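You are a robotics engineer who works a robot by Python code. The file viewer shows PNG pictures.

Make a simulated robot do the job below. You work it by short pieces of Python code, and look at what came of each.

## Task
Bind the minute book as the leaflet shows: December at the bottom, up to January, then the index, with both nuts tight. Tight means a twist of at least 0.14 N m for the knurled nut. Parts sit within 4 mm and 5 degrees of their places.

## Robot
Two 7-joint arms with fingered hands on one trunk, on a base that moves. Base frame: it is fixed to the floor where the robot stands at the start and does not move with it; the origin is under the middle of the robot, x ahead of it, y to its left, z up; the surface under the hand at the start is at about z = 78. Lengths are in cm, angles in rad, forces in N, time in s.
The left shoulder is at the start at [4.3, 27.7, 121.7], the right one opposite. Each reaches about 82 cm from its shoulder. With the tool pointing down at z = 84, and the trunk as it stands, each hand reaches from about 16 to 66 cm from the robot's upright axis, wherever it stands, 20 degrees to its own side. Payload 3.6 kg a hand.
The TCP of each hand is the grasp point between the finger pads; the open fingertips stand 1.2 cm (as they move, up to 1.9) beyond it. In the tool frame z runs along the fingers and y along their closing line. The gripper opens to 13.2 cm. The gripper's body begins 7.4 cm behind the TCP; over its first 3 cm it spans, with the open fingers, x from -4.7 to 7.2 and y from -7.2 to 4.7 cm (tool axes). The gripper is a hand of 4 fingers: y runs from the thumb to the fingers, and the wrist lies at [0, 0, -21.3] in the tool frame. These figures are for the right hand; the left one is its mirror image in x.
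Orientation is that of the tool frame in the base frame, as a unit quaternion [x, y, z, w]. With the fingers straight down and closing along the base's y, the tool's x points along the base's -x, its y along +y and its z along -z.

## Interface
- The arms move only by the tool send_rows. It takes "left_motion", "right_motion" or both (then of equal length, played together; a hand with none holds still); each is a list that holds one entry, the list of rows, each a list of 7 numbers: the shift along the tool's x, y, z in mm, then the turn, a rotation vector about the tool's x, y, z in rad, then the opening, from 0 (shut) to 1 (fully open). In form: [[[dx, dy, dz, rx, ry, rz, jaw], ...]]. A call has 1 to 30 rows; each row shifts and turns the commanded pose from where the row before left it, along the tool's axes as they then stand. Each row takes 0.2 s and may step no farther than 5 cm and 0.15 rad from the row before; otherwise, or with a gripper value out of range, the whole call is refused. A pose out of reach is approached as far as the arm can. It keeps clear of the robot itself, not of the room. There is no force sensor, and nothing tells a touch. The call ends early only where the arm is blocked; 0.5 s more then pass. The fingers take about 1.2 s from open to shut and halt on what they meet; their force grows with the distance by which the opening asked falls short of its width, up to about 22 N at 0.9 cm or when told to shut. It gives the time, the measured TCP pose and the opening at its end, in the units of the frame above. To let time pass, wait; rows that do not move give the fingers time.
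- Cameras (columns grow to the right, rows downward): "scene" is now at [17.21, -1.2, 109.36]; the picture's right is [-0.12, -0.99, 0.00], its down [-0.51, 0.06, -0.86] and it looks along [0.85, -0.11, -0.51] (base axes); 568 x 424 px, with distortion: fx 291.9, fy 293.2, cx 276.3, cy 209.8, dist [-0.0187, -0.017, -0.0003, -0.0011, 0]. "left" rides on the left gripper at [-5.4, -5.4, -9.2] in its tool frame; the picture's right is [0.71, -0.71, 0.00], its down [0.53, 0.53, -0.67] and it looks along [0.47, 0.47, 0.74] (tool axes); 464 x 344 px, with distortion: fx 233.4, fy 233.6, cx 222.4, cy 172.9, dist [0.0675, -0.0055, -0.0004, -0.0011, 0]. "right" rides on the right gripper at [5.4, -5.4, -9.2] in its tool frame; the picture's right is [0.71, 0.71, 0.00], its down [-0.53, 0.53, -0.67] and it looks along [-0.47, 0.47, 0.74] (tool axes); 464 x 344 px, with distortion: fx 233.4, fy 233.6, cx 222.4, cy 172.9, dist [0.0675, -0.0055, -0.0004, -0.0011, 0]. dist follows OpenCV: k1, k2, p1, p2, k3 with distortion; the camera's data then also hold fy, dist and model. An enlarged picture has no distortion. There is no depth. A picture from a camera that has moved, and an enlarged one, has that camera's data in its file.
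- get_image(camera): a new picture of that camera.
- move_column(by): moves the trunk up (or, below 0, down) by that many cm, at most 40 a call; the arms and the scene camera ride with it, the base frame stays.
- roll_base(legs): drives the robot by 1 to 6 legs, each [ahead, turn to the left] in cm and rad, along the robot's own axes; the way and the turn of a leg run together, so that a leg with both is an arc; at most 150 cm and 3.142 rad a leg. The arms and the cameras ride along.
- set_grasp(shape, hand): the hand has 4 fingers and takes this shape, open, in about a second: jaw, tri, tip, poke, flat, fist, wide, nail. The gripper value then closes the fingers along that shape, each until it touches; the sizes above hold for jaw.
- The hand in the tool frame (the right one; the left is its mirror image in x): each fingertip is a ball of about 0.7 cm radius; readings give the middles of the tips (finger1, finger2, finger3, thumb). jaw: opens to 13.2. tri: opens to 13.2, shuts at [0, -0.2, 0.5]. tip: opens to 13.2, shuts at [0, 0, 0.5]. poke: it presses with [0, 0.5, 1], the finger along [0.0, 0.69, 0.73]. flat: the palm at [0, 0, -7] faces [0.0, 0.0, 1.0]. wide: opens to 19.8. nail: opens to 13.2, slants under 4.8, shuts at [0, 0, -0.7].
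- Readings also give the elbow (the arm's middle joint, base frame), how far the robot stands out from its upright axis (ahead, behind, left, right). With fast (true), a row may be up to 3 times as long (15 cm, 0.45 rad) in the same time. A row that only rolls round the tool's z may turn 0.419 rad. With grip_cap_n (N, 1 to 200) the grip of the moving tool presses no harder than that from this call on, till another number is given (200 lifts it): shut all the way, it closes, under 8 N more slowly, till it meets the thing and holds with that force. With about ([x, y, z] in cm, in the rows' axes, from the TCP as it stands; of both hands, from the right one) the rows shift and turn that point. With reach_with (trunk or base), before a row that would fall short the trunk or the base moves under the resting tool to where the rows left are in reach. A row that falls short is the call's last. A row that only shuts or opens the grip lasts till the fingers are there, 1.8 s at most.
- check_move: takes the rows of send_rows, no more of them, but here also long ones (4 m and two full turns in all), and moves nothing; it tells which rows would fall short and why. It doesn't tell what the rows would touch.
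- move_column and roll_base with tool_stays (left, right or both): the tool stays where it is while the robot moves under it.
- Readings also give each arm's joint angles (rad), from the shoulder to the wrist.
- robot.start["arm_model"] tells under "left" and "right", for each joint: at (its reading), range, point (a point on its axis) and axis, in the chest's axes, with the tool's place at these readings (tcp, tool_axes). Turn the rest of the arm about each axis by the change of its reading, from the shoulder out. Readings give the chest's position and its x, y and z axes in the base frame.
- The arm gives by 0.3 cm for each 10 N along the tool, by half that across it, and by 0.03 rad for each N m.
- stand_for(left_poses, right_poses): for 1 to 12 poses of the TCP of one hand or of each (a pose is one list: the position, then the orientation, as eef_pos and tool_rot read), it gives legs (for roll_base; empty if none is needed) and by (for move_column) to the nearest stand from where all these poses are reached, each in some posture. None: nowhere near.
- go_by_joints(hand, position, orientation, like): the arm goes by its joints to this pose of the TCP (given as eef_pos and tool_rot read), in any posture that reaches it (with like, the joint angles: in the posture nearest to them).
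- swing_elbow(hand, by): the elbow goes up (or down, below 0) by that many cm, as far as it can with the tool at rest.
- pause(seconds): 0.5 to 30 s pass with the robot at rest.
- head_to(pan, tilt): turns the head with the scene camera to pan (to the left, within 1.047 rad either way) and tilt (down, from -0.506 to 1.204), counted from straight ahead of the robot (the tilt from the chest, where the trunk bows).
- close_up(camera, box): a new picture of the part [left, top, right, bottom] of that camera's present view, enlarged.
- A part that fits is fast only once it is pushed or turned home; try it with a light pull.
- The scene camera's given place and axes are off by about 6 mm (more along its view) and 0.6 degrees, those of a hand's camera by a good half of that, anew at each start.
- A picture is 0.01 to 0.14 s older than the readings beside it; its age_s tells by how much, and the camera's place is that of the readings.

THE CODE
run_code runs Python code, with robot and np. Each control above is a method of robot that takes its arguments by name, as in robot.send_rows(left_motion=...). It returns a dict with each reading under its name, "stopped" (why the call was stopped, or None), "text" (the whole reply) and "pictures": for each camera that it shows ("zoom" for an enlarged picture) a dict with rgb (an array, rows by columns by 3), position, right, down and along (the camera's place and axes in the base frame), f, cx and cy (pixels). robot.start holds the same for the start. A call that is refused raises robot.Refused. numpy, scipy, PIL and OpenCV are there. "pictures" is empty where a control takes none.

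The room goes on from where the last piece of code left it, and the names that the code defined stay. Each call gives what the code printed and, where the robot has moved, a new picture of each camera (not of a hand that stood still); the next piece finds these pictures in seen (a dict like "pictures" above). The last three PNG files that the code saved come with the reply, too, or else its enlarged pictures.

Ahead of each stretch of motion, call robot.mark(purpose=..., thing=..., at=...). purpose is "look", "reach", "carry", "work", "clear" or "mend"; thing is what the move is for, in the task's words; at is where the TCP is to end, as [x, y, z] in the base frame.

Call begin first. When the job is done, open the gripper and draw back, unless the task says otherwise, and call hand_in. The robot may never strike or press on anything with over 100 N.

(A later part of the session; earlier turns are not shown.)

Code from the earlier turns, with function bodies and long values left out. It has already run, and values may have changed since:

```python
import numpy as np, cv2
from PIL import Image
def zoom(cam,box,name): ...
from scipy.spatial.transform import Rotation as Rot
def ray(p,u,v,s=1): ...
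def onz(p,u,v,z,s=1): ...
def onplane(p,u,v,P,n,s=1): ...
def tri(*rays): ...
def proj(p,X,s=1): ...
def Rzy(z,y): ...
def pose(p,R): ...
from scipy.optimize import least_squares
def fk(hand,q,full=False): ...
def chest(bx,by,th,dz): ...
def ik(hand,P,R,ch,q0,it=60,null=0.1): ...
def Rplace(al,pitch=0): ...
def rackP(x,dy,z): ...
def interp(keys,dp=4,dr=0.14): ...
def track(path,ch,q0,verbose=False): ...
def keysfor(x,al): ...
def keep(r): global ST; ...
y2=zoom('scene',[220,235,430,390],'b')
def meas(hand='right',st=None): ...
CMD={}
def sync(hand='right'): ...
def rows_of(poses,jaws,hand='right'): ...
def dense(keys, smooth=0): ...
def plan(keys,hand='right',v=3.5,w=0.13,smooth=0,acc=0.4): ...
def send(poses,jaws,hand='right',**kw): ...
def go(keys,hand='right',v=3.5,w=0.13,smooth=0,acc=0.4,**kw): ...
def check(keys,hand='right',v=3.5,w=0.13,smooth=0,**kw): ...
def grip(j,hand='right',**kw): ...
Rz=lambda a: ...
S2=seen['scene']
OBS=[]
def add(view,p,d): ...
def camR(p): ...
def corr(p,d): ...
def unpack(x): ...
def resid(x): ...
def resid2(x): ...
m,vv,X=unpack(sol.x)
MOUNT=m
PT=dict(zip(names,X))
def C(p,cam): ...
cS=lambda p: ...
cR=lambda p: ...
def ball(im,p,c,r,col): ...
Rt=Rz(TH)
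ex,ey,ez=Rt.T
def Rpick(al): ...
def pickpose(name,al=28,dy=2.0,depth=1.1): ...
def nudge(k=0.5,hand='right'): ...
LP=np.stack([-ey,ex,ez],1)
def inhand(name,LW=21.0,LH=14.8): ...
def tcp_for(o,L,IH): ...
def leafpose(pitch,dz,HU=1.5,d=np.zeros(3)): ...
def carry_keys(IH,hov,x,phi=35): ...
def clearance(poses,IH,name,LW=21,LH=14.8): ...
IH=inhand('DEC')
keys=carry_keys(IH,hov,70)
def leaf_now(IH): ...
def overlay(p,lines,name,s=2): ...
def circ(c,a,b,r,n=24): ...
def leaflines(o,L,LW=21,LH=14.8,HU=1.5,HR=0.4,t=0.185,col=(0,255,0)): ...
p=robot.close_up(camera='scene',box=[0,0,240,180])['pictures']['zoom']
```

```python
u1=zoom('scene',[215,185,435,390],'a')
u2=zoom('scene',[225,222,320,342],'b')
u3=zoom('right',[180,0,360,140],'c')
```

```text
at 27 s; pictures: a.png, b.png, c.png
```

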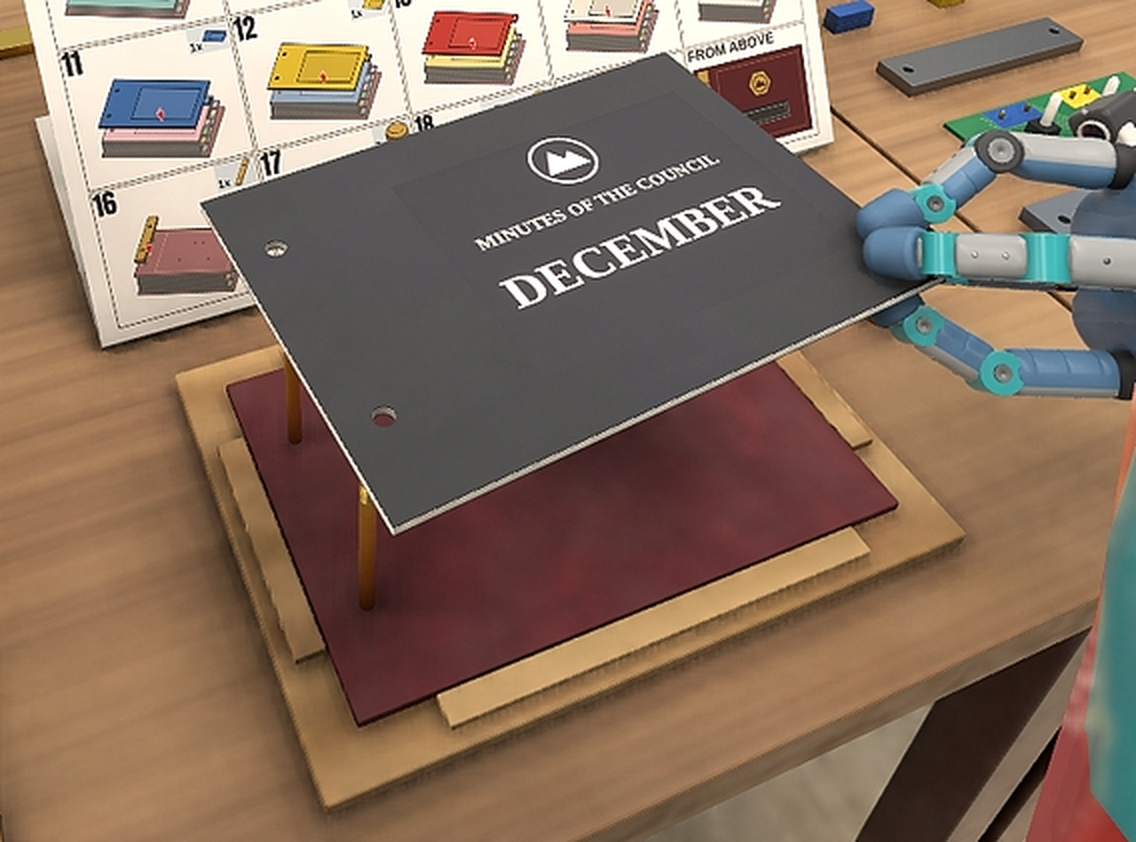

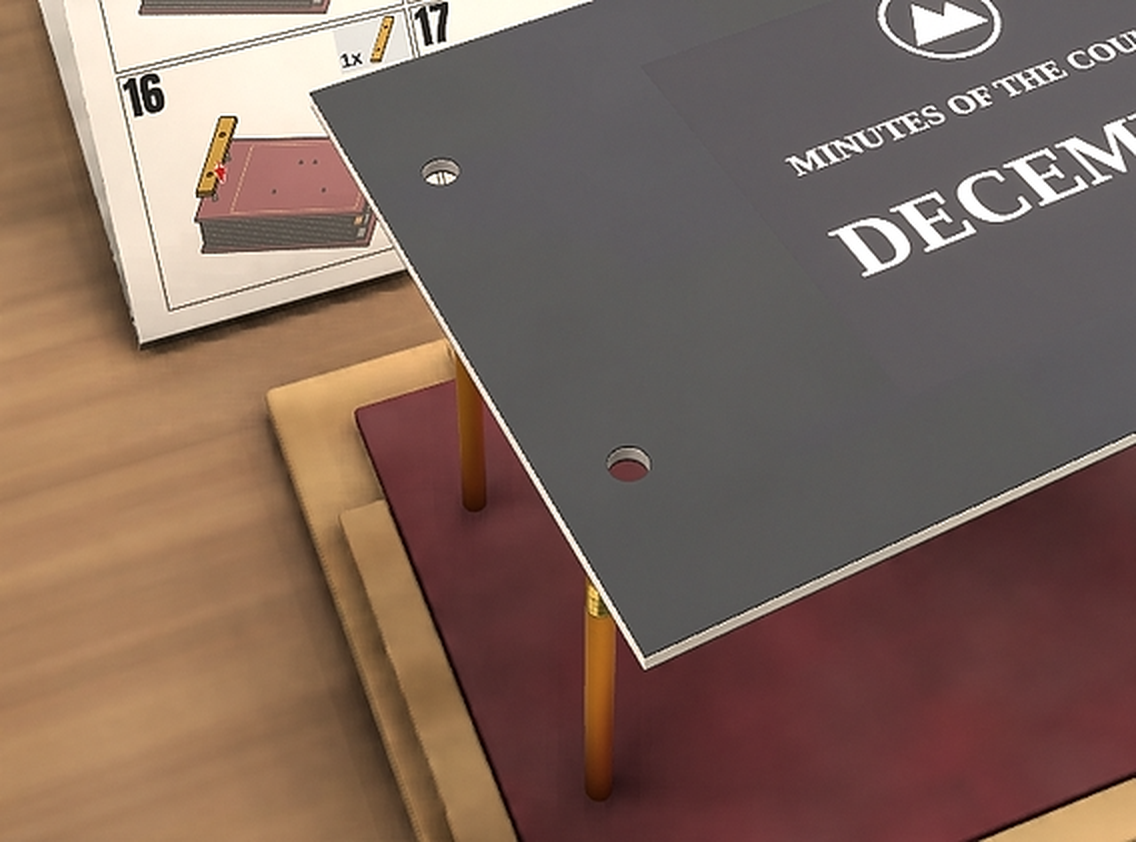

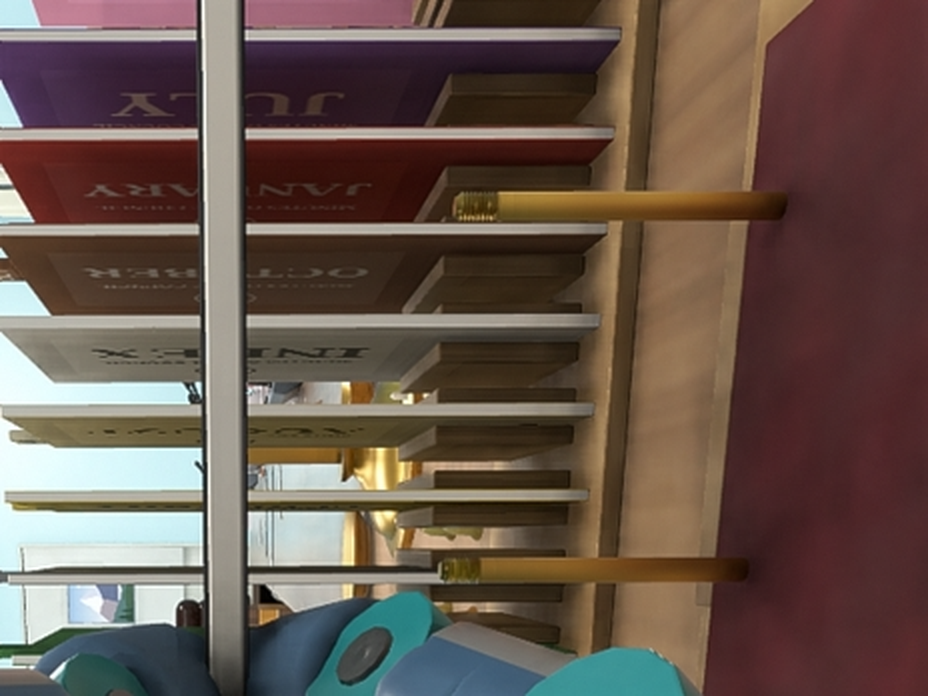

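```python
from scipy.ndimage import map_coordinates,gaussian_filter
def samp(img,uv):
    return np.stack([map_coordinates(img[...,c],[uv[...,1],uv[...,0]],order=1,mode='nearest') for c in range(3)],-1)
def rays(p,uv):
    uv=np.asarray(uv,float);x=(uv[...,0]-p['cx'])/p['f'];y=(uv[...,1]-p['cy'])/p['f']
    return np.array(p['along'])+x[...,None]*np.array(p['right'])+y[...,None]*np.array(p['down'])
REF=corr(y2,MOUNT['S']+vv['S1'])
# refine the reference so that it is tied to its own clicked points
ck={o[2]:o[3] for o in OBS if o[1] is y2}
d=least_squares(lambda d:np.r_[np.concatenate([proj(corr(REF,d),PT[k],2)[0]-uv for k,uv in ck.items()]),d/[.1,.1,.1,.002,.002,.002]],np.zeros(6)).x
REF=corr(REF,d);print(d,{k:(proj(REF,PT[k],2)[0]-uv).round(1) for k,uv in ck.items()})
FEAT=[(REF,onz(REF,*uv,z,2)) for uv,z in [((254,791),78.44),((56,219),78.44),((1095,433),78.44),((722,26),78.44),((113,314),78.9),((214,597),78.7),((420,683),78.7),((970,453),78.7),((974,308),78.7),((192,100),80.2),((45,100),80.8)]]
def locate(p,feat=None,h=11,S=12,verbose=False,thr=0.9):
    c0=C(p,'S');img=p['rgb'].astype(np.float32);obs=[]
    for ref,X in (feat or FEAT):
        u0=proj(c0,X)[0].round().astype(int)
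        if min(u0)<h+S or u0[0]>=img.shape[1]-h-S or u0[1]>=img.shape[0]-h-S:continue
        gy,gx=np.mgrid[-h:h+1,-h:h+1];uc=proj(c0,X)[0]
        D=rays(c0,np.stack([uc[0]+gx,uc[1]+gy],-1));P=c0['position']+D*((X[2]-c0['position'][2])/D[...,2])[...,None]
        T=samp(ref['rgb'].astype(np.float32),proj(ref,P.reshape(-1,3)).reshape(2*h+1,2*h+1,2)).astype(np.float32)
        W=img[u0[1]-h-S:u0[1]+h+S+1,u0[0]-h-S:u0[0]+h+S+1]
        M=cv2.matchTemplate(W,T,cv2.TM_CCOEFF_NORMED);j,i=np.unravel_index(M.argmax(),M.shape)
        if M.max()<thr or min(i,j)<1 or max(i,j)>2*S-1:continue
        A=np.array([[x*x,y*y,x*y,x,y,1] for y in(-1,0,1) for x in(-1,0,1)],float);k=np.linalg.lstsq(A,M[j-1:j+2,i-1:i+2].ravel(),rcond=None)[0]
        sub=np.clip(np.linalg.solve([[2*k[0],k[2]],[k[2],2*k[1]]],-k[3:5]),-1,1)
        obs.append((X,u0+[i-S,j-S]+sub))
    f=lambda d:np.r_[np.concatenate([(proj(corr(c0,d),X)[0]-u)/0.3 for X,u in obs]),d/[.15,.15,.15,.003,.003,.003]]
    s=least_squares(f,np.zeros(6),loss='soft_l1');rr=f(s.x)[:-6]*0.3
    if verbose:print('cam',len(obs),'feat, rms',rr.std().round(2),'d',s.x[:3],np.degrees(s.x[3:]))
    return s.x
def edgepts(c,img,Pm,Nin,rin,rout,thr=22):
    # Pm model points, Nin unit vectors into the face; go from the face outwards to the first colour change
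    u=proj(c,Pm);ui=proj(c,Pm+Nin*0.1);n=u-ui;n/=np.linalg.norm(n,axis=1,keepdims=True)
    s=np.arange(-rin,rout+0.01,0.25);V=samp(img,u[:,None]+n[:,None]*s[None,:,None])
    out=[]
    for k in range(len(u)):
        if not(3<u[k,0]<img.shape[1]-4 and 3<u[k,1]<img.shape[0]-4):continue
        dev=np.linalg.norm(V[k]-np.median(V[k,:5],0),axis=1);ii=np.where(dev>thr)[0]
        if len(ii)==0 or ii[0]<6:continue
        i=ii[0];half=dev[i:i+7].max()/2;j=max(i-5,1)
        while dev[j]<half:j+=1
        t=s[j-1]+0.25*np.clip((half-dev[j-1])/max(dev[j]-dev[j-1],1e-6),0,1)
        out.append((k,u[k]+n[k]*t))
    return out
def fitleaf(c,o,L,LW=21.0,LH=14.8,HU=1.3,HR=0.37,t=0.185,free=False,thr=22,prior=(1,1,0.4,0.02,0.02,0.1),stages=((16,16),(8,8),(4,4),(3,3))):
    img=gaussian_filter(c['rgb'].astype(np.float32),(0.5,0.5,0));o0=o.copy();L0=L.copy();x=np.zeros(6);dims=np.array([HU,HR,LW,4.0])
    def ps(x): return o0+L0@x[:3],L0@Rot.from_rotvec(x[3:6]).as_matrix()
    for si,(rin,rout) in enumerate(stages):
        o,L=ps(x);HU,HR,LW,HV=dims;M=[];N=[];K=[]
        for v in np.linspace(-LH/2+.4,LH/2-.4,40):M.append([0,v,t]);N.append([1,0,0]);K.append(0)
        for u in np.linspace(.4,LW-3,45):M.append([u,-LH/2,t]);N.append([0,1,0]);K.append(1)
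        for u in np.linspace(.4,LW-.4,45):M.append([u,LH/2,t]);N.append([0,-1,0]);K.append(2)
        for v in np.linspace(-LH/2+4,LH/2-.3,25):M.append([LW,v,t]);N.append([-1,0,0]);K.append(3)
        if si>=len(stages)-2:
            for k,v in((4,-HV),(5,HV)):
                for a in np.linspace(0,2*np.pi,24,endpoint=False):M.append([HU+HR*np.cos(a),v+HR*np.sin(a),t]);N.append([np.cos(a),np.sin(a),0]);K.append(k)
        M=np.array(M);N=np.array(N);K=np.array(K)
        E=edgepts(c,img,o+M@L.T,N@L.T,rin,rout,thr);kk=K[[e[0] for e in E]];D=rays(c,np.array([e[1] for e in E]))
        def f(z):
            o,L=ps(z);hu,hr,lw,hv=z[6:] if len(z)>6 else dims
            oc=L.T@(c['position']-o);Dl=D@L;P=oc+Dl*((t-oc[2])/Dl[:,2])[:,None]
            r=np.choose(kk,[P[:,0],P[:,1]+LH/2,LH/2-P[:,1],lw-P[:,0],np.hypot(P[:,0]-hu,P[:,1]+hv)-hr,np.hypot(P[:,0]-hu,P[:,1]-hv)-hr])
            return np.r_[r/(0.02 if si>0 else 0.06),z[:6]/prior,(z[6:]-dims)/0.3 if len(z)>6 else []]
        fr=free and si>=len(stages)-2
        s=least_squares(f,np.r_[x,dims] if fr else x,loss='soft_l1');s=least_squares(f,s.x,loss='cauchy');x=s.x[:6]
        if fr:dims=s.x[6:]
    r=f(s.x)[:len(kk)]*0.02
    info={k:(int(((kk==k)&(np.abs(r)<0.06)).sum()),round(float(np.median(r[kk==k])),3) if (kk==k).any() else None) for k in range(6)}
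    return (*ps(x),dims,info)
def holes(o,L,HU=1.3): return np.array([o+L@[HU,v,0] for v in(-4,4)])
def report(o,L,HU=1.3):
    H=holes(o,L,HU);T=np.array([PT['post near tip'],PT['post far tip']])
    print('holes - tips (book axes)',((H-T)@Rt).round(2).tolist(),'tilt deg (about ex,ey,ez)',np.degrees(Rot.from_matrix(L@LP.T).as_rotvec()@Rt))
dS=locate(u1,verbose=True);c1=corr(C(u1,'S'),dS)
o,L=leaf_now(IH);report(o,L)
o,L,dims,info=fitleaf(c1,o,L,free=True,stages=((20,20),(10,10),(5,5),(4,4),(3,3)));print(dims,info);report(o,L,dims[0])
c2=corr(C(u2,'S'),dS)
o2,L2,dims2,info=fitleaf(c2,o,L,free=True,HU=dims[0],stages=((6,6),(5,5),(4,4)));print(np.round(dims2,3).tolist(),info);report(o2,L2,dims2[0])
overlay(c1,leaflines(o,L,HU=dims[0],HR=dims[1])+[(np.array([PT[f'post {a} base'],PT[f'post {a} tip']]),(0,255,255)) for a in('near','far')],'a')
cr=C(u3,'R');print('tips in hand cam',proj(cr,[PT['post near tip'],PT['post far tip'],PT['post near base'],PT['post far base']],2),'leaf',proj(cr,[o+L@[0,7.4,0],o+L@[0,-7.4,0],o+L@[21,0,0]],2))
```

```text
[-0.03 -0.04  0.01 -0.    0.    0.  ] {'post near base': array([-0.1, -1.1]), 'post far base': array([ 0.6, -0.2]), 'post near tip': array([0.2, 0.5]), 'post far tip': array([ 0.3, -0.6]), 'cover NL': array([-1. , -0.4]), 'cover FL': array([0., 0.]), 'cover FR': array([-0.4, -0.1]), 'cover NR': array([ 0.1, -0.9]), 'jig NL': array([-0.2,  0.9]), 'jig FL': array([-0.5,  1.1]), 'jig FR': array([1.5, 1.4]), 'jig NR': array([-0.2, -0.4])}
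cam 8 feat, rms 0.77 d [0.06 0.01 0.01] [-0.04  0.03 -0.  ]
holes - tips (book axes) [[0.02, 0.53, 5.2], [0.01, 0.59, 5.18]] tilt deg (about ex,ey,ez) [-0.02  0.16  0.36]
[ 1.5   0.35 20.96  4.  ] {0: (40, 0.0), 1: (45, -0.0), 2: (44, -0.002), 3: (25, 0.001), 4: (22, 0.001), 5: (23, -0.0)}
holes - tips (book axes) [[-1.69, 0.23, 5.13], [-1.73, 0.92, 5.2]] tilt deg (about ex,ey,ez) [-0.8  -0.47  4.95]
[1.492, 0.371, 21.0, 4.0] {0: (40, -0.0), 1: (23, -0.001), 2: (13, 0.002), 3: (0, None), 4: (24, 0.003), 5: (24, -0.001)}
holes - tips (book axes) [[-1.79, 0.27, 5.26], [-1.83, 0.95, 5.28]] tilt deg (about ex,ey,ez) [-0.85 -0.18  4.85]
tips in hand cam [[451.09 570.78]
 [466.02 206.41]
 [760.23 569.12]
 [796.12 204.46]] leaf [[234.49 169.04]
 [241.33 772.84]
 [234.56 125.19]]
at 27 s; pictures: a.png
```

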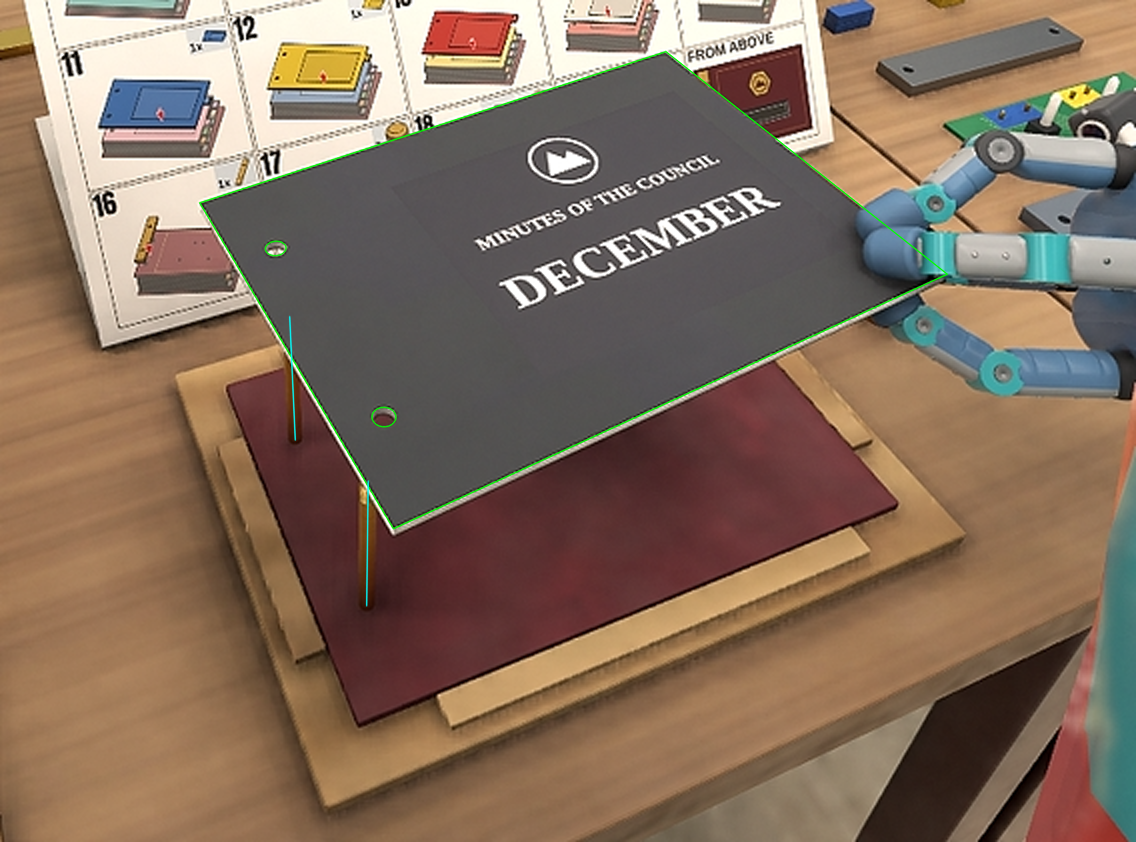

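```python
def fitmulti(cs,o,L,LW=21.0,LH=14.8,HU=1.5,HR=0.375,t=0.185,thr=22,stages=((0.8,0.8),(0.4,0.4),(0.2,0.2),(0.15,0.15)),prior=(1,1,0.5,0.03,0.03,0.1),free=False):
    imgs=[gaussian_filter(c['rgb'].astype(np.float32),(0.5,0.5,0)) for c in cs];o0=o.copy();L0=L.copy();x=np.zeros(6);dims=np.array([HU,HR,LW,LH])
    def ps(x): return o0+L0@x[:3],L0@Rot.from_rotvec(x[3:6]).as_matrix()
    for si,(rin,rout) in enumerate(stages):
        o,L=ps(x);HU,HR,LW,LH=dims;M=[];N=[];K=[]
        for v in np.linspace(-LH/2+.4,LH/2-.4,40):M.append([0,v,t]);N.append([1,0,0]);K.append(0)
        for u in np.linspace(.4,LW-3,45):M.append([u,-LH/2,t]);N.append([0,1,0]);K.append(1)
        for u in np.linspace(.4,LW-.4,45):M.append([u,LH/2,t]);N.append([0,-1,0]);K.append(2)
        for v in np.linspace(-LH/2+4,LH/2-.3,25):M.append([LW,v,t]);N.append([-1,0,0]);K.append(3)
        if rin<=0.25:
            for k,v in((4,-4),(5,4)):
                for a in np.linspace(0,2*np.pi,24,endpoint=False):M.append([HU+HR*np.cos(a),v+HR*np.sin(a),t]);N.append([np.cos(a),np.sin(a),0]);K.append(k)
        M=np.array(M);N=np.array(N);K=np.array(K);kk=[];D=[]
        for c,img in zip(cs,imgs):
            pc=c['f']/43
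            E=edgepts(c,img,o+M@L.T,N@L.T,max(3,round(rin*pc)),max(3,round(rout*pc)),thr)
            if E:kk+=list(K[[e[0] for e in E]]);D+=list(rays(c,np.array([e[1] for e in E])))
        kk=np.array(kk);D=np.array(D)
        def f(z):
            o,L=ps(z);hu,hr,lw,lh=z[6:] if len(z)>6 else dims
            oc=L.T@(cs[0]['position']-o);Dl=D@L;P=oc+Dl*((t-oc[2])/Dl[:,2])[:,None]
            r=np.choose(kk,[P[:,0],P[:,1]+lh/2,lh/2-P[:,1],lw-P[:,0],np.hypot(P[:,0]-hu,P[:,1]+4)-hr,np.hypot(P[:,0]-hu,P[:,1]-4)-hr])
            return np.r_[r/(0.02 if si>0 else 0.06),z[:6]/prior,(z[6:]-dims)/0.3 if len(z)>6 else []]
        fr=free and rin<=0.25
        s=least_squares(f,np.r_[x,dims] if fr else x,loss='soft_l1');s=least_squares(f,s.x,loss='cauchy');x=s.x[:6]
        if fr:dims=s.x[6:]
    r=f(s.x)[:len(kk)]*0.02
    info={k:(int(((kk==k)&(np.abs(r)<0.04)).sum()),int((kk==k).sum()),round(float(np.median(r[kk==k])),3) if (kk==k).any() else None) for k in range(6)}
    if free:print('dims',np.round(dims,3).tolist())
    return (*ps(x),info)
def cz(cam,box): return robot.close_up(camera=cam,box=[int(round(b)) for b in box])['pictures']['zoom']
def measure(o,L,LW=21.0,LH=14.8,HU=1.5,t=0.185,thr=22,hand=True,**kw):
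    p=cz('scene',[215,195,435,395]);dS=locate(p,verbose=True);c=corr(C(p,'S'),dS)
    o,L,info=fitmulti([c],o,L,LW,LH,HU,t=t,thr=thr,stages=((1.2,1.2),(0.8,0.8),(0.4,0.4)))
    full=dict(c);full.update({k:S2[k] for k in('f','fy','cx','cy','dist')})
    cs=[]
    for u,v in((3,-3.8),(3,3.8),(LW-5.5,-3),(LW-5,3.8)):
        q=proj(full,o+L@[u,v,0])[0];cs.append(corr(C(cz('scene',[q[0]-60,q[1]-45,q[0]+60,q[1]+45]),'S'),dS))
    o,L,info=fitmulti(cs,o,L,LW,LH,HU,t=t,thr=thr,stages=((0.4,0.4),(0.2,0.2),(0.15,0.15)),**kw);print(info);report(o,L,HU)
    hh=holes(o,L,HU)
    overlay(c,leaflines(o,L,LW,LH,HU,0.375,t)+[(np.array([PT[f'post {a} base'],PT[f'post {a} tip']]),(0,255,255)) for a in('near','far')],'a')
    return o,L
def ih_from(o,L):
    p,R=CMD['right'];return R.T@(o-p),R.T@L
o,L=measure(o,L)
IH=ih_from(o,L)
go([tcp_for(*leafpose(np.radians(4),0.9),IH)],v=2)
o,L=measure(*leafpose(np.radians(4),0.9))
u3=zoom('right',[180,0,360,140],'c')
```

```text
cam 9 feat, rms 0.43 d [ 0.04 -0.04 -0.03] [-0.09  0.02 -0.03]
{0: (67, 67, -0.002), 1: (50, 50, 0.004), 2: (76, 77, 0.001), 3: (47, 47, 0.0), 4: (39, 39, 0.0), 5: (48, 48, -0.003)}
holes - tips (book axes) [[-1.67, 0.24, 5.13], [-1.71, 0.94, 5.19]] tilt deg (about ex,ey,ez) [-0.77 -0.4   4.96]
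t 27.7 rows 3 pos [ 47.28 -32.47  88.75] err [0.25 0.13 0.16] rot err deg [0.02 0.23 0.59] w 0.62 stopped None
cam 6 feat, rms 0.21 d [ 0.01  0.04 -0.03] [-0.02  0.06 -0.04]
{0: (70, 70, -0.001), 1: (56, 56, -0.007), 2: (74, 79, 0.0), 3: (46, 46, 0.0), 4: (48, 48, -0.001), 5: (48, 48, 0.003)}
holes - tips (book axes) [[0.03, -0.1, 0.86], [0.01, -0.09, 0.88]] tilt deg (about ex,ey,ez) [-3.96 -0.14  0.01]
at 28 s; pictures: scene, right, a.png, c.png
```

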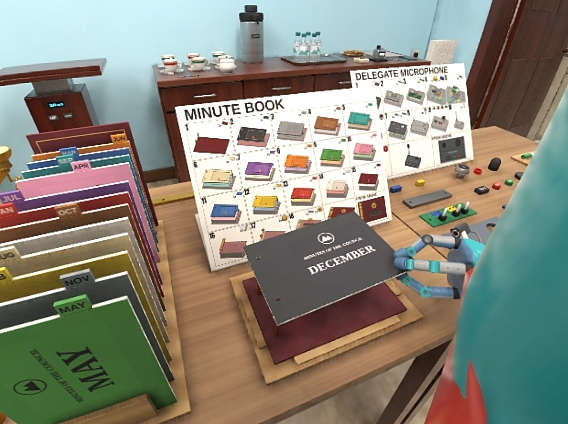

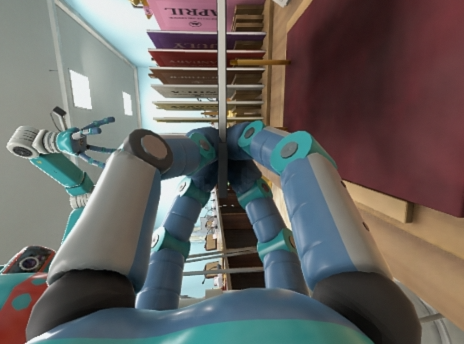

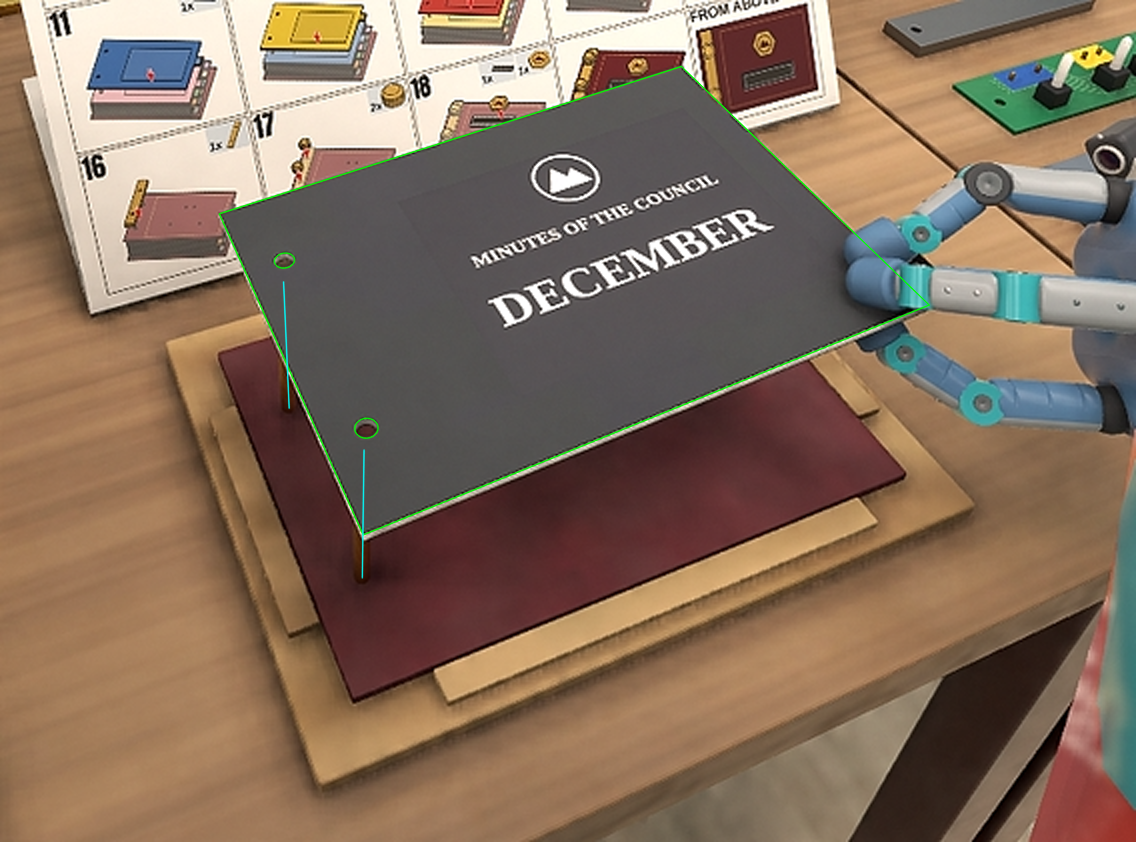

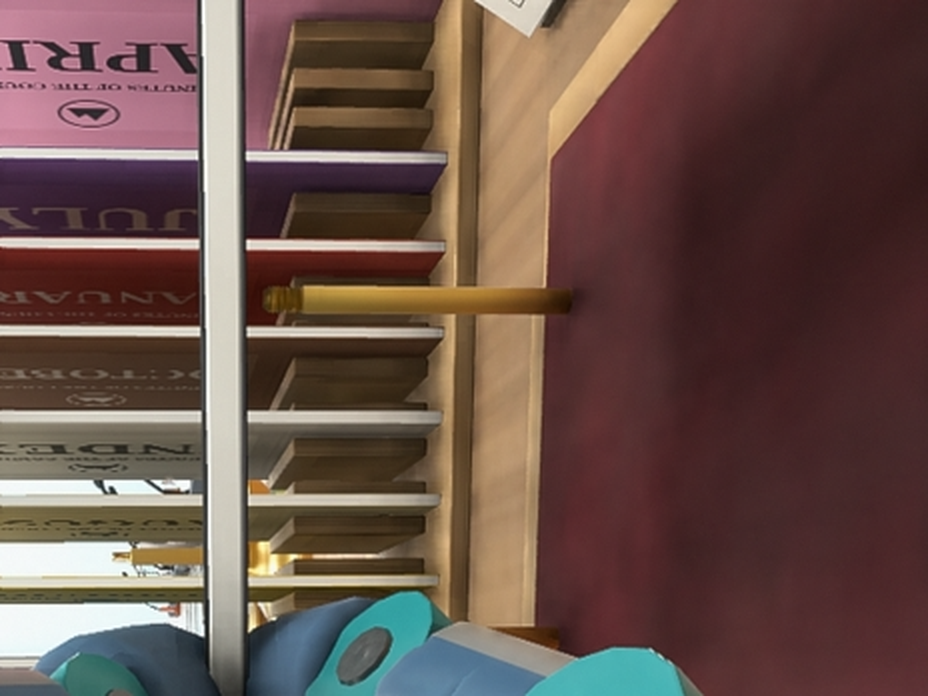

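```python
IH=ih_from(o,L)
go([tcp_for(*leafpose(np.radians(4),0.5),IH),tcp_for(*leafpose(np.radians(4),-1.3),IH)],v=0.7)
o,L=measure(*leafpose(np.radians(4),-1.3))
u2=zoom('scene',[225,242,320,342],'b')
u3=zoom('right',[180,0,360,140],'c')
```

```text
t 29.0 rows 5 pos [ 47.25 -32.28  86.59] err [0.24 0.23 0.14] rot err deg [ 0.27 -0.09 -0.06] w 0.61 stopped None
cam 4 feat, rms 0.24 d [ 0.02  0.01 -0.01] [-0.05  0.07  0.02]
{0: (67, 67, -0.002), 1: (53, 56, -0.002), 2: (61, 71, -0.001), 3: (46, 46, -0.0), 4: (31, 39, 0.019), 5: (38, 48, 0.012)}
holes - tips (book axes) [[-0.02, 0.03, -0.61], [-0.03, 0.02, -0.46]] tilt deg (about ex,ey,ez) [-1.49 -1.03 -0.14]
at 29 s; pictures: scene, right, a.png, b.png, c.png
```

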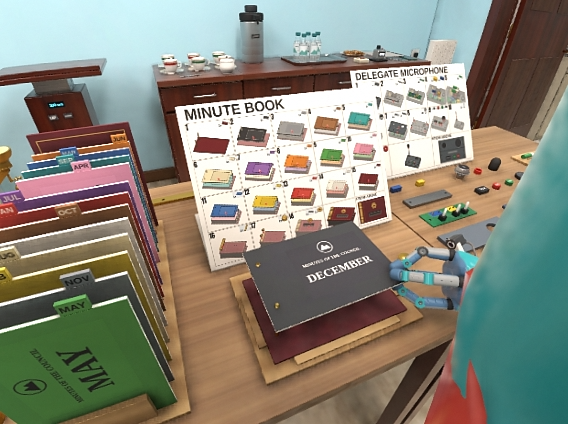

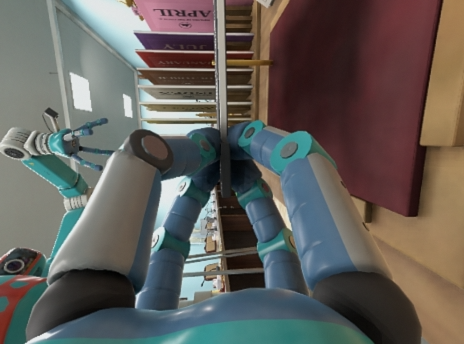

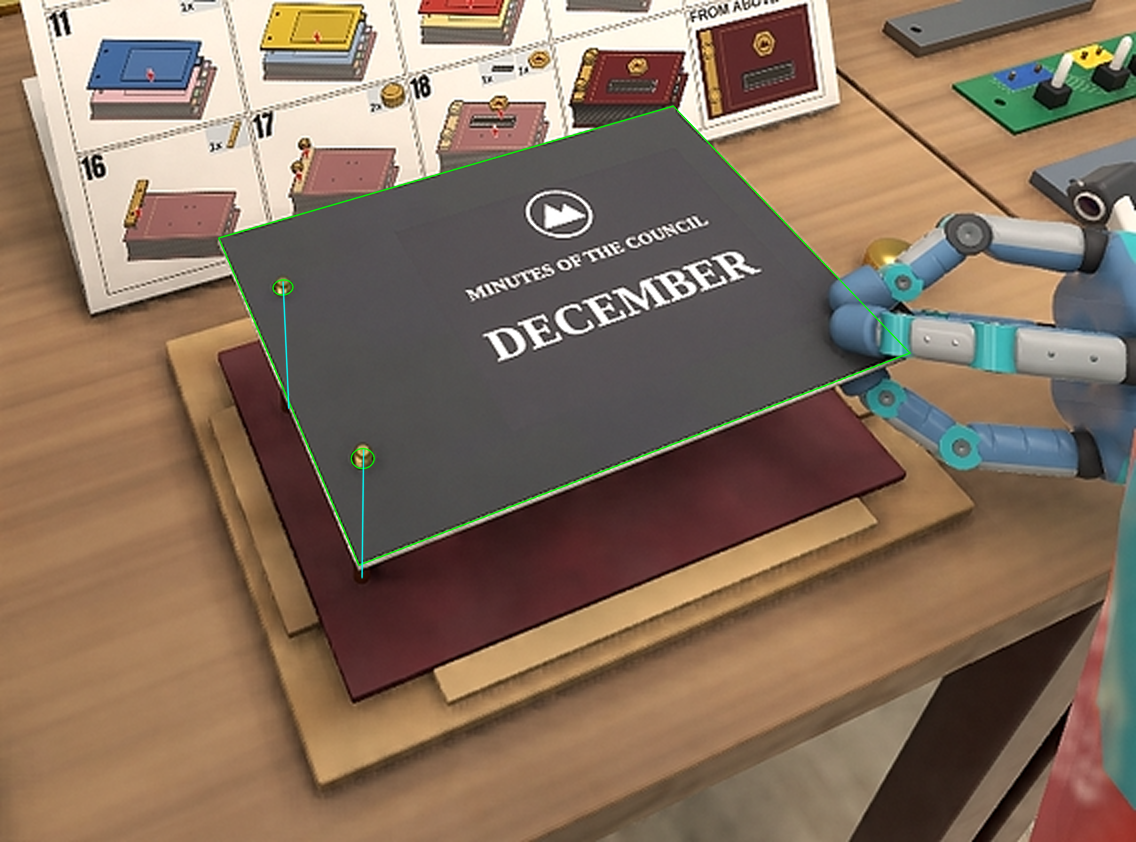

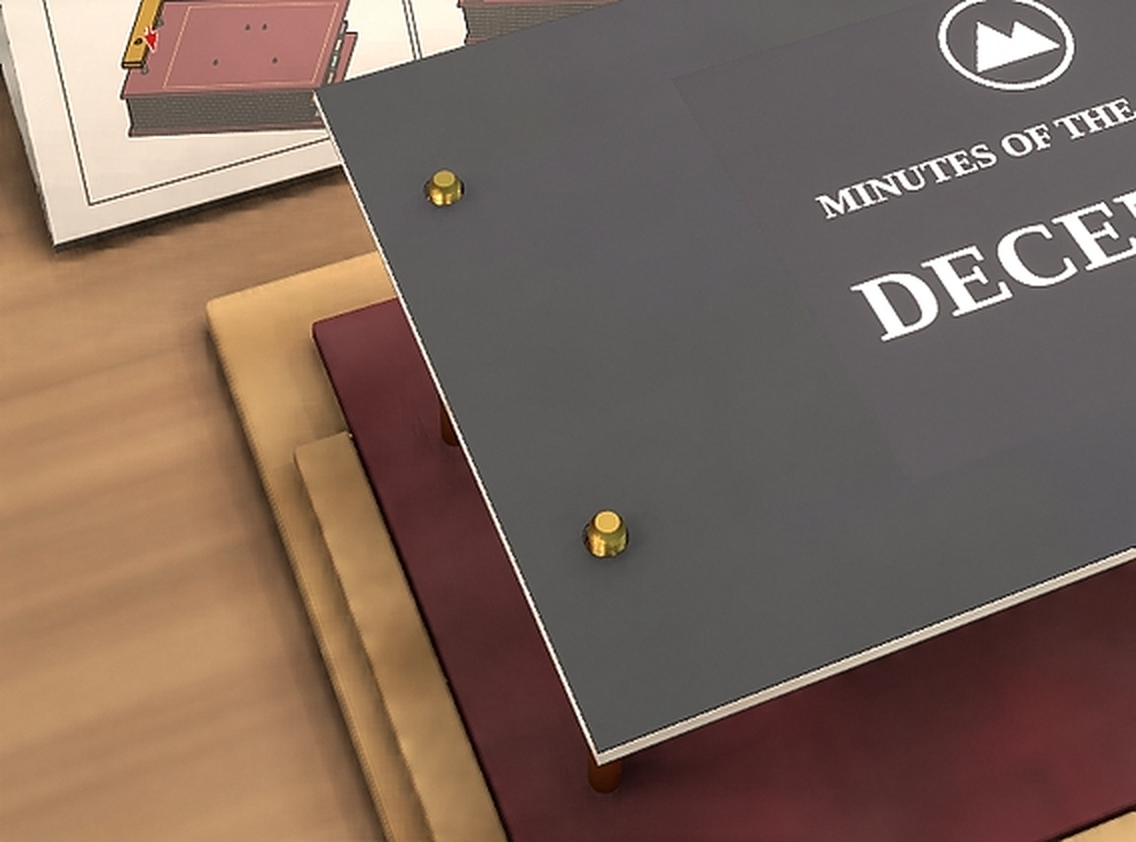

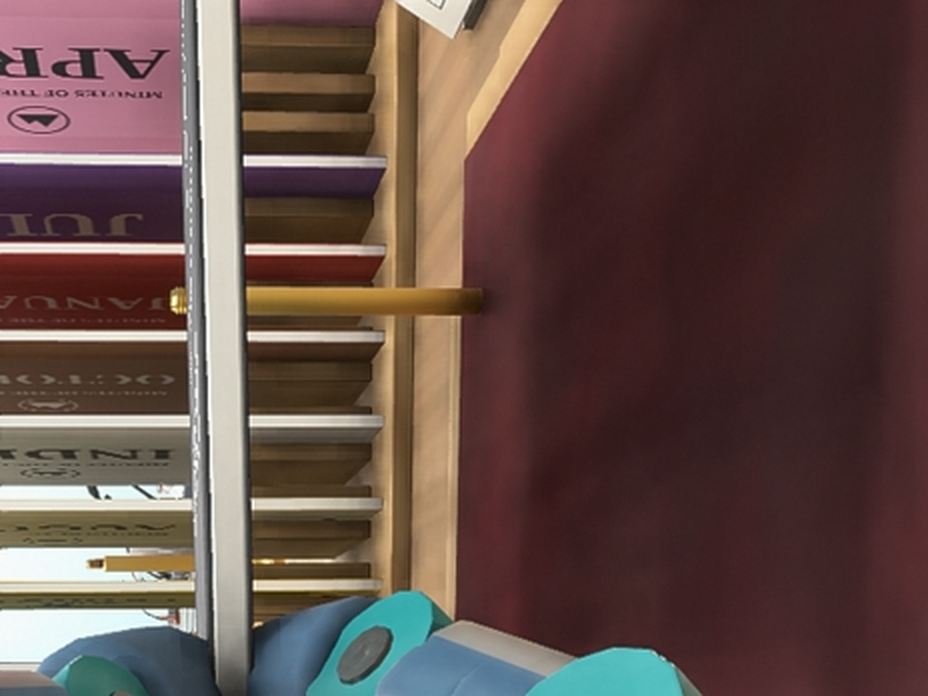

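```python
go([tcp_for(*leafpose(np.radians(6),-3.3),IH)],v=0.7)
oe,Le=leafpose(np.radians(3),-2.3)
o,L=measure(oe,Le)
u2=zoom('scene',[225,242,320,342],'b')
u3=zoom('right',[180,0,360,140],'c')
```

```text
t 30.3 rows 4 pos [ 47.16 -32.23  85.32] err [0.14 0.23 0.21] rot err deg [ 0.76 -0.15  0.26] w 0.61 stopped None
cam 4 feat, rms 0.28 d [ 0.02  0.02 -0.02] [-0.05  0.06  0.01]
{0: (66, 66, -0.003), 1: (55, 59, -0.004), 2: (65, 72, -0.0), 3: (45, 45, 0.0), 4: (27, 36, 0.02), 5: (45, 48, 0.004)}
holes - tips (book axes) [[-0.03, 0.07, -0.58], [-0.06, -0.0, -0.05]] tilt deg (about ex,ey,ez) [ 2.59 -3.75 -0.49]
at 30 s; pictures: scene, right, a.png, b.png, c.png
```

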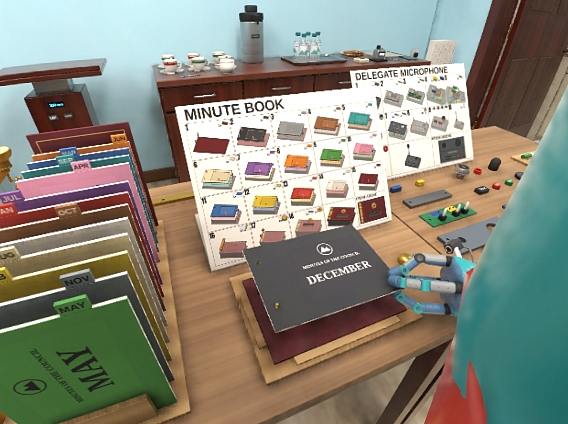

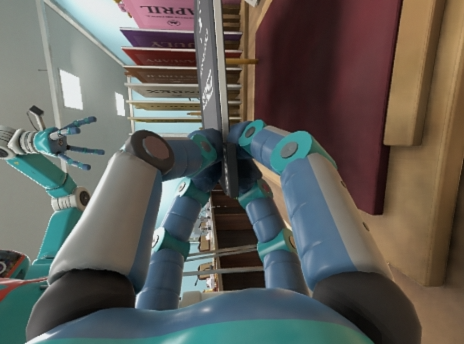

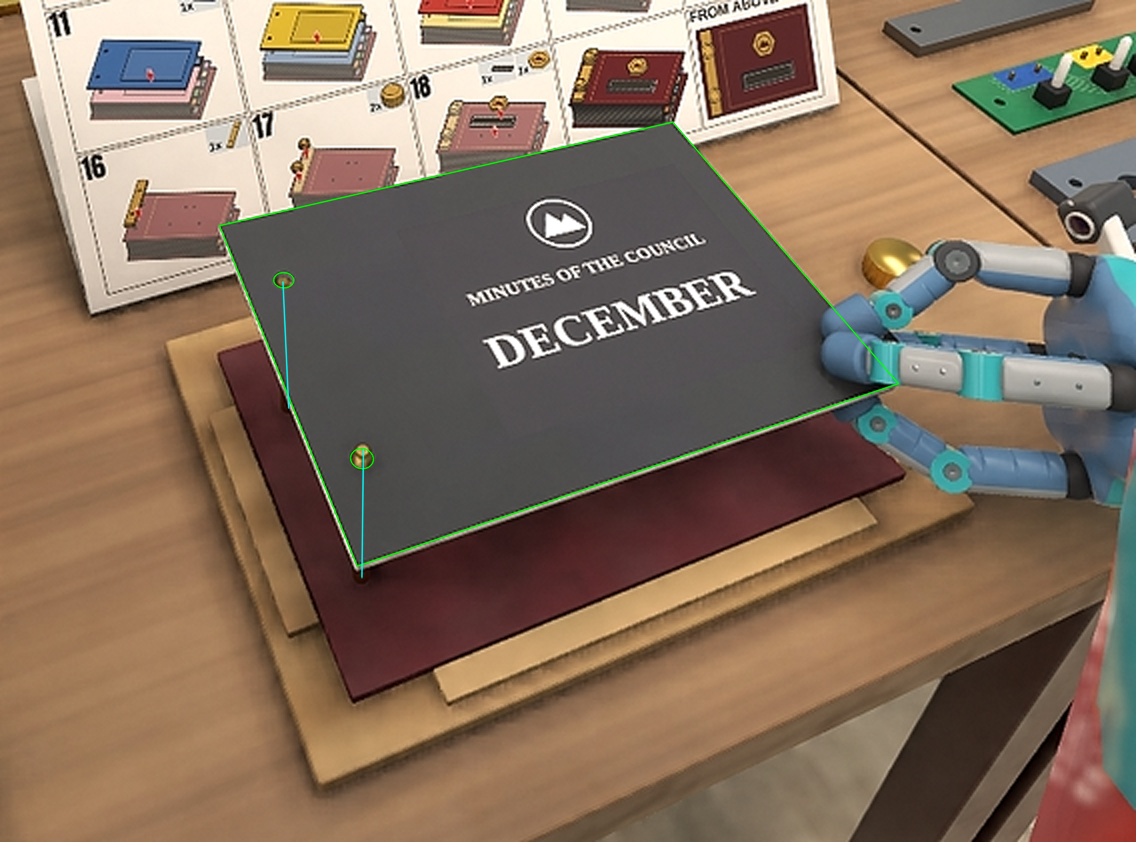

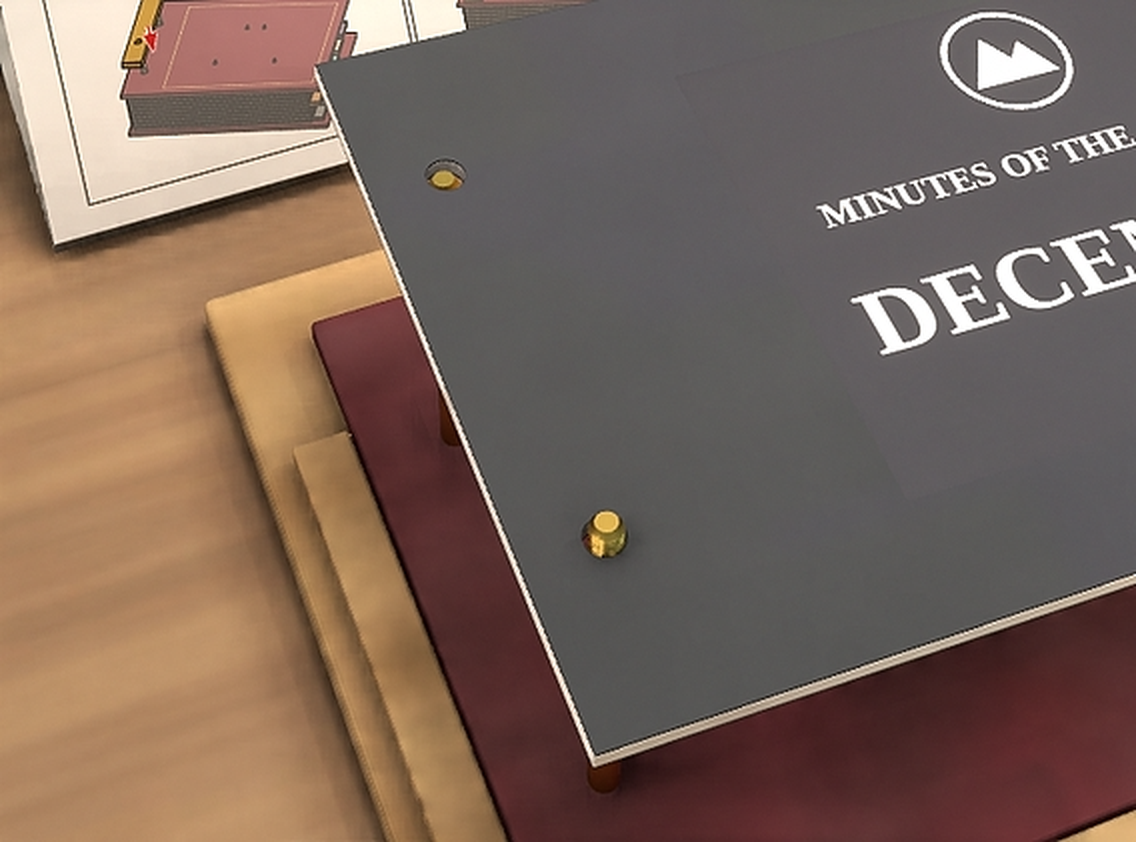

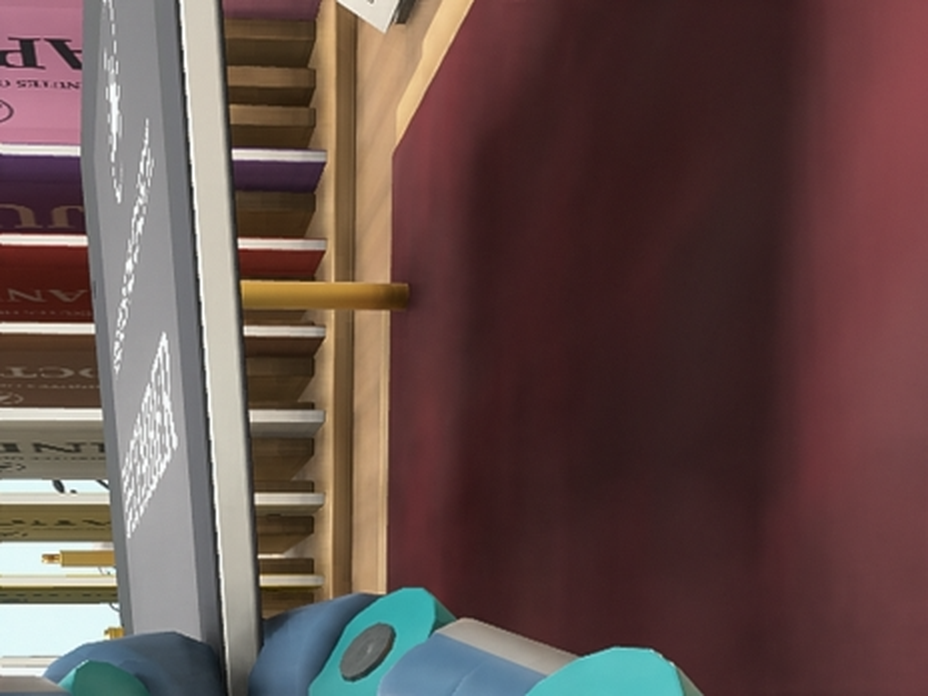

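```python
robot.mark(purpose='mend',thing='December leaf',at=[47,-32.3,86.5])
dd=ex*0.04-ey*0.11
go([tcp_for(*leafpose(np.radians(4),-1.4,d=dd),IH)],v=0.7)
o,L=measure(*leafpose(np.radians(3),-1.0))
u2=zoom('scene',[225,242,320,342],'b')
u3=zoom('right',[180,0,360,140],'c')
```

```text
t 31.6 rows 4 pos [ 47.36 -32.39  86.42] err [0.31 0.23 0.07] rot err deg [ 0.11 -0.14  0.25] w 0.57 stopped None
cam 4 feat, rms 0.46 d [ 0.03  0.01 -0.07] [-0.02 -0.03 -0.12]
{0: (67, 67, -0.001), 1: (57, 57, -0.003), 2: (69, 73, 0.001), 3: (46, 46, 0.001), 4: (27, 40, 0.012), 5: (35, 48, 0.017)}
holes - tips (book axes) [[-0.05, 0.04, -0.53], [-0.06, 0.08, -0.41]] tilt deg (about ex,ey,ez) [-1.15 -0.81  0.27]
at 32 s; pictures: scene, right, a.png, b.png, c.png
```

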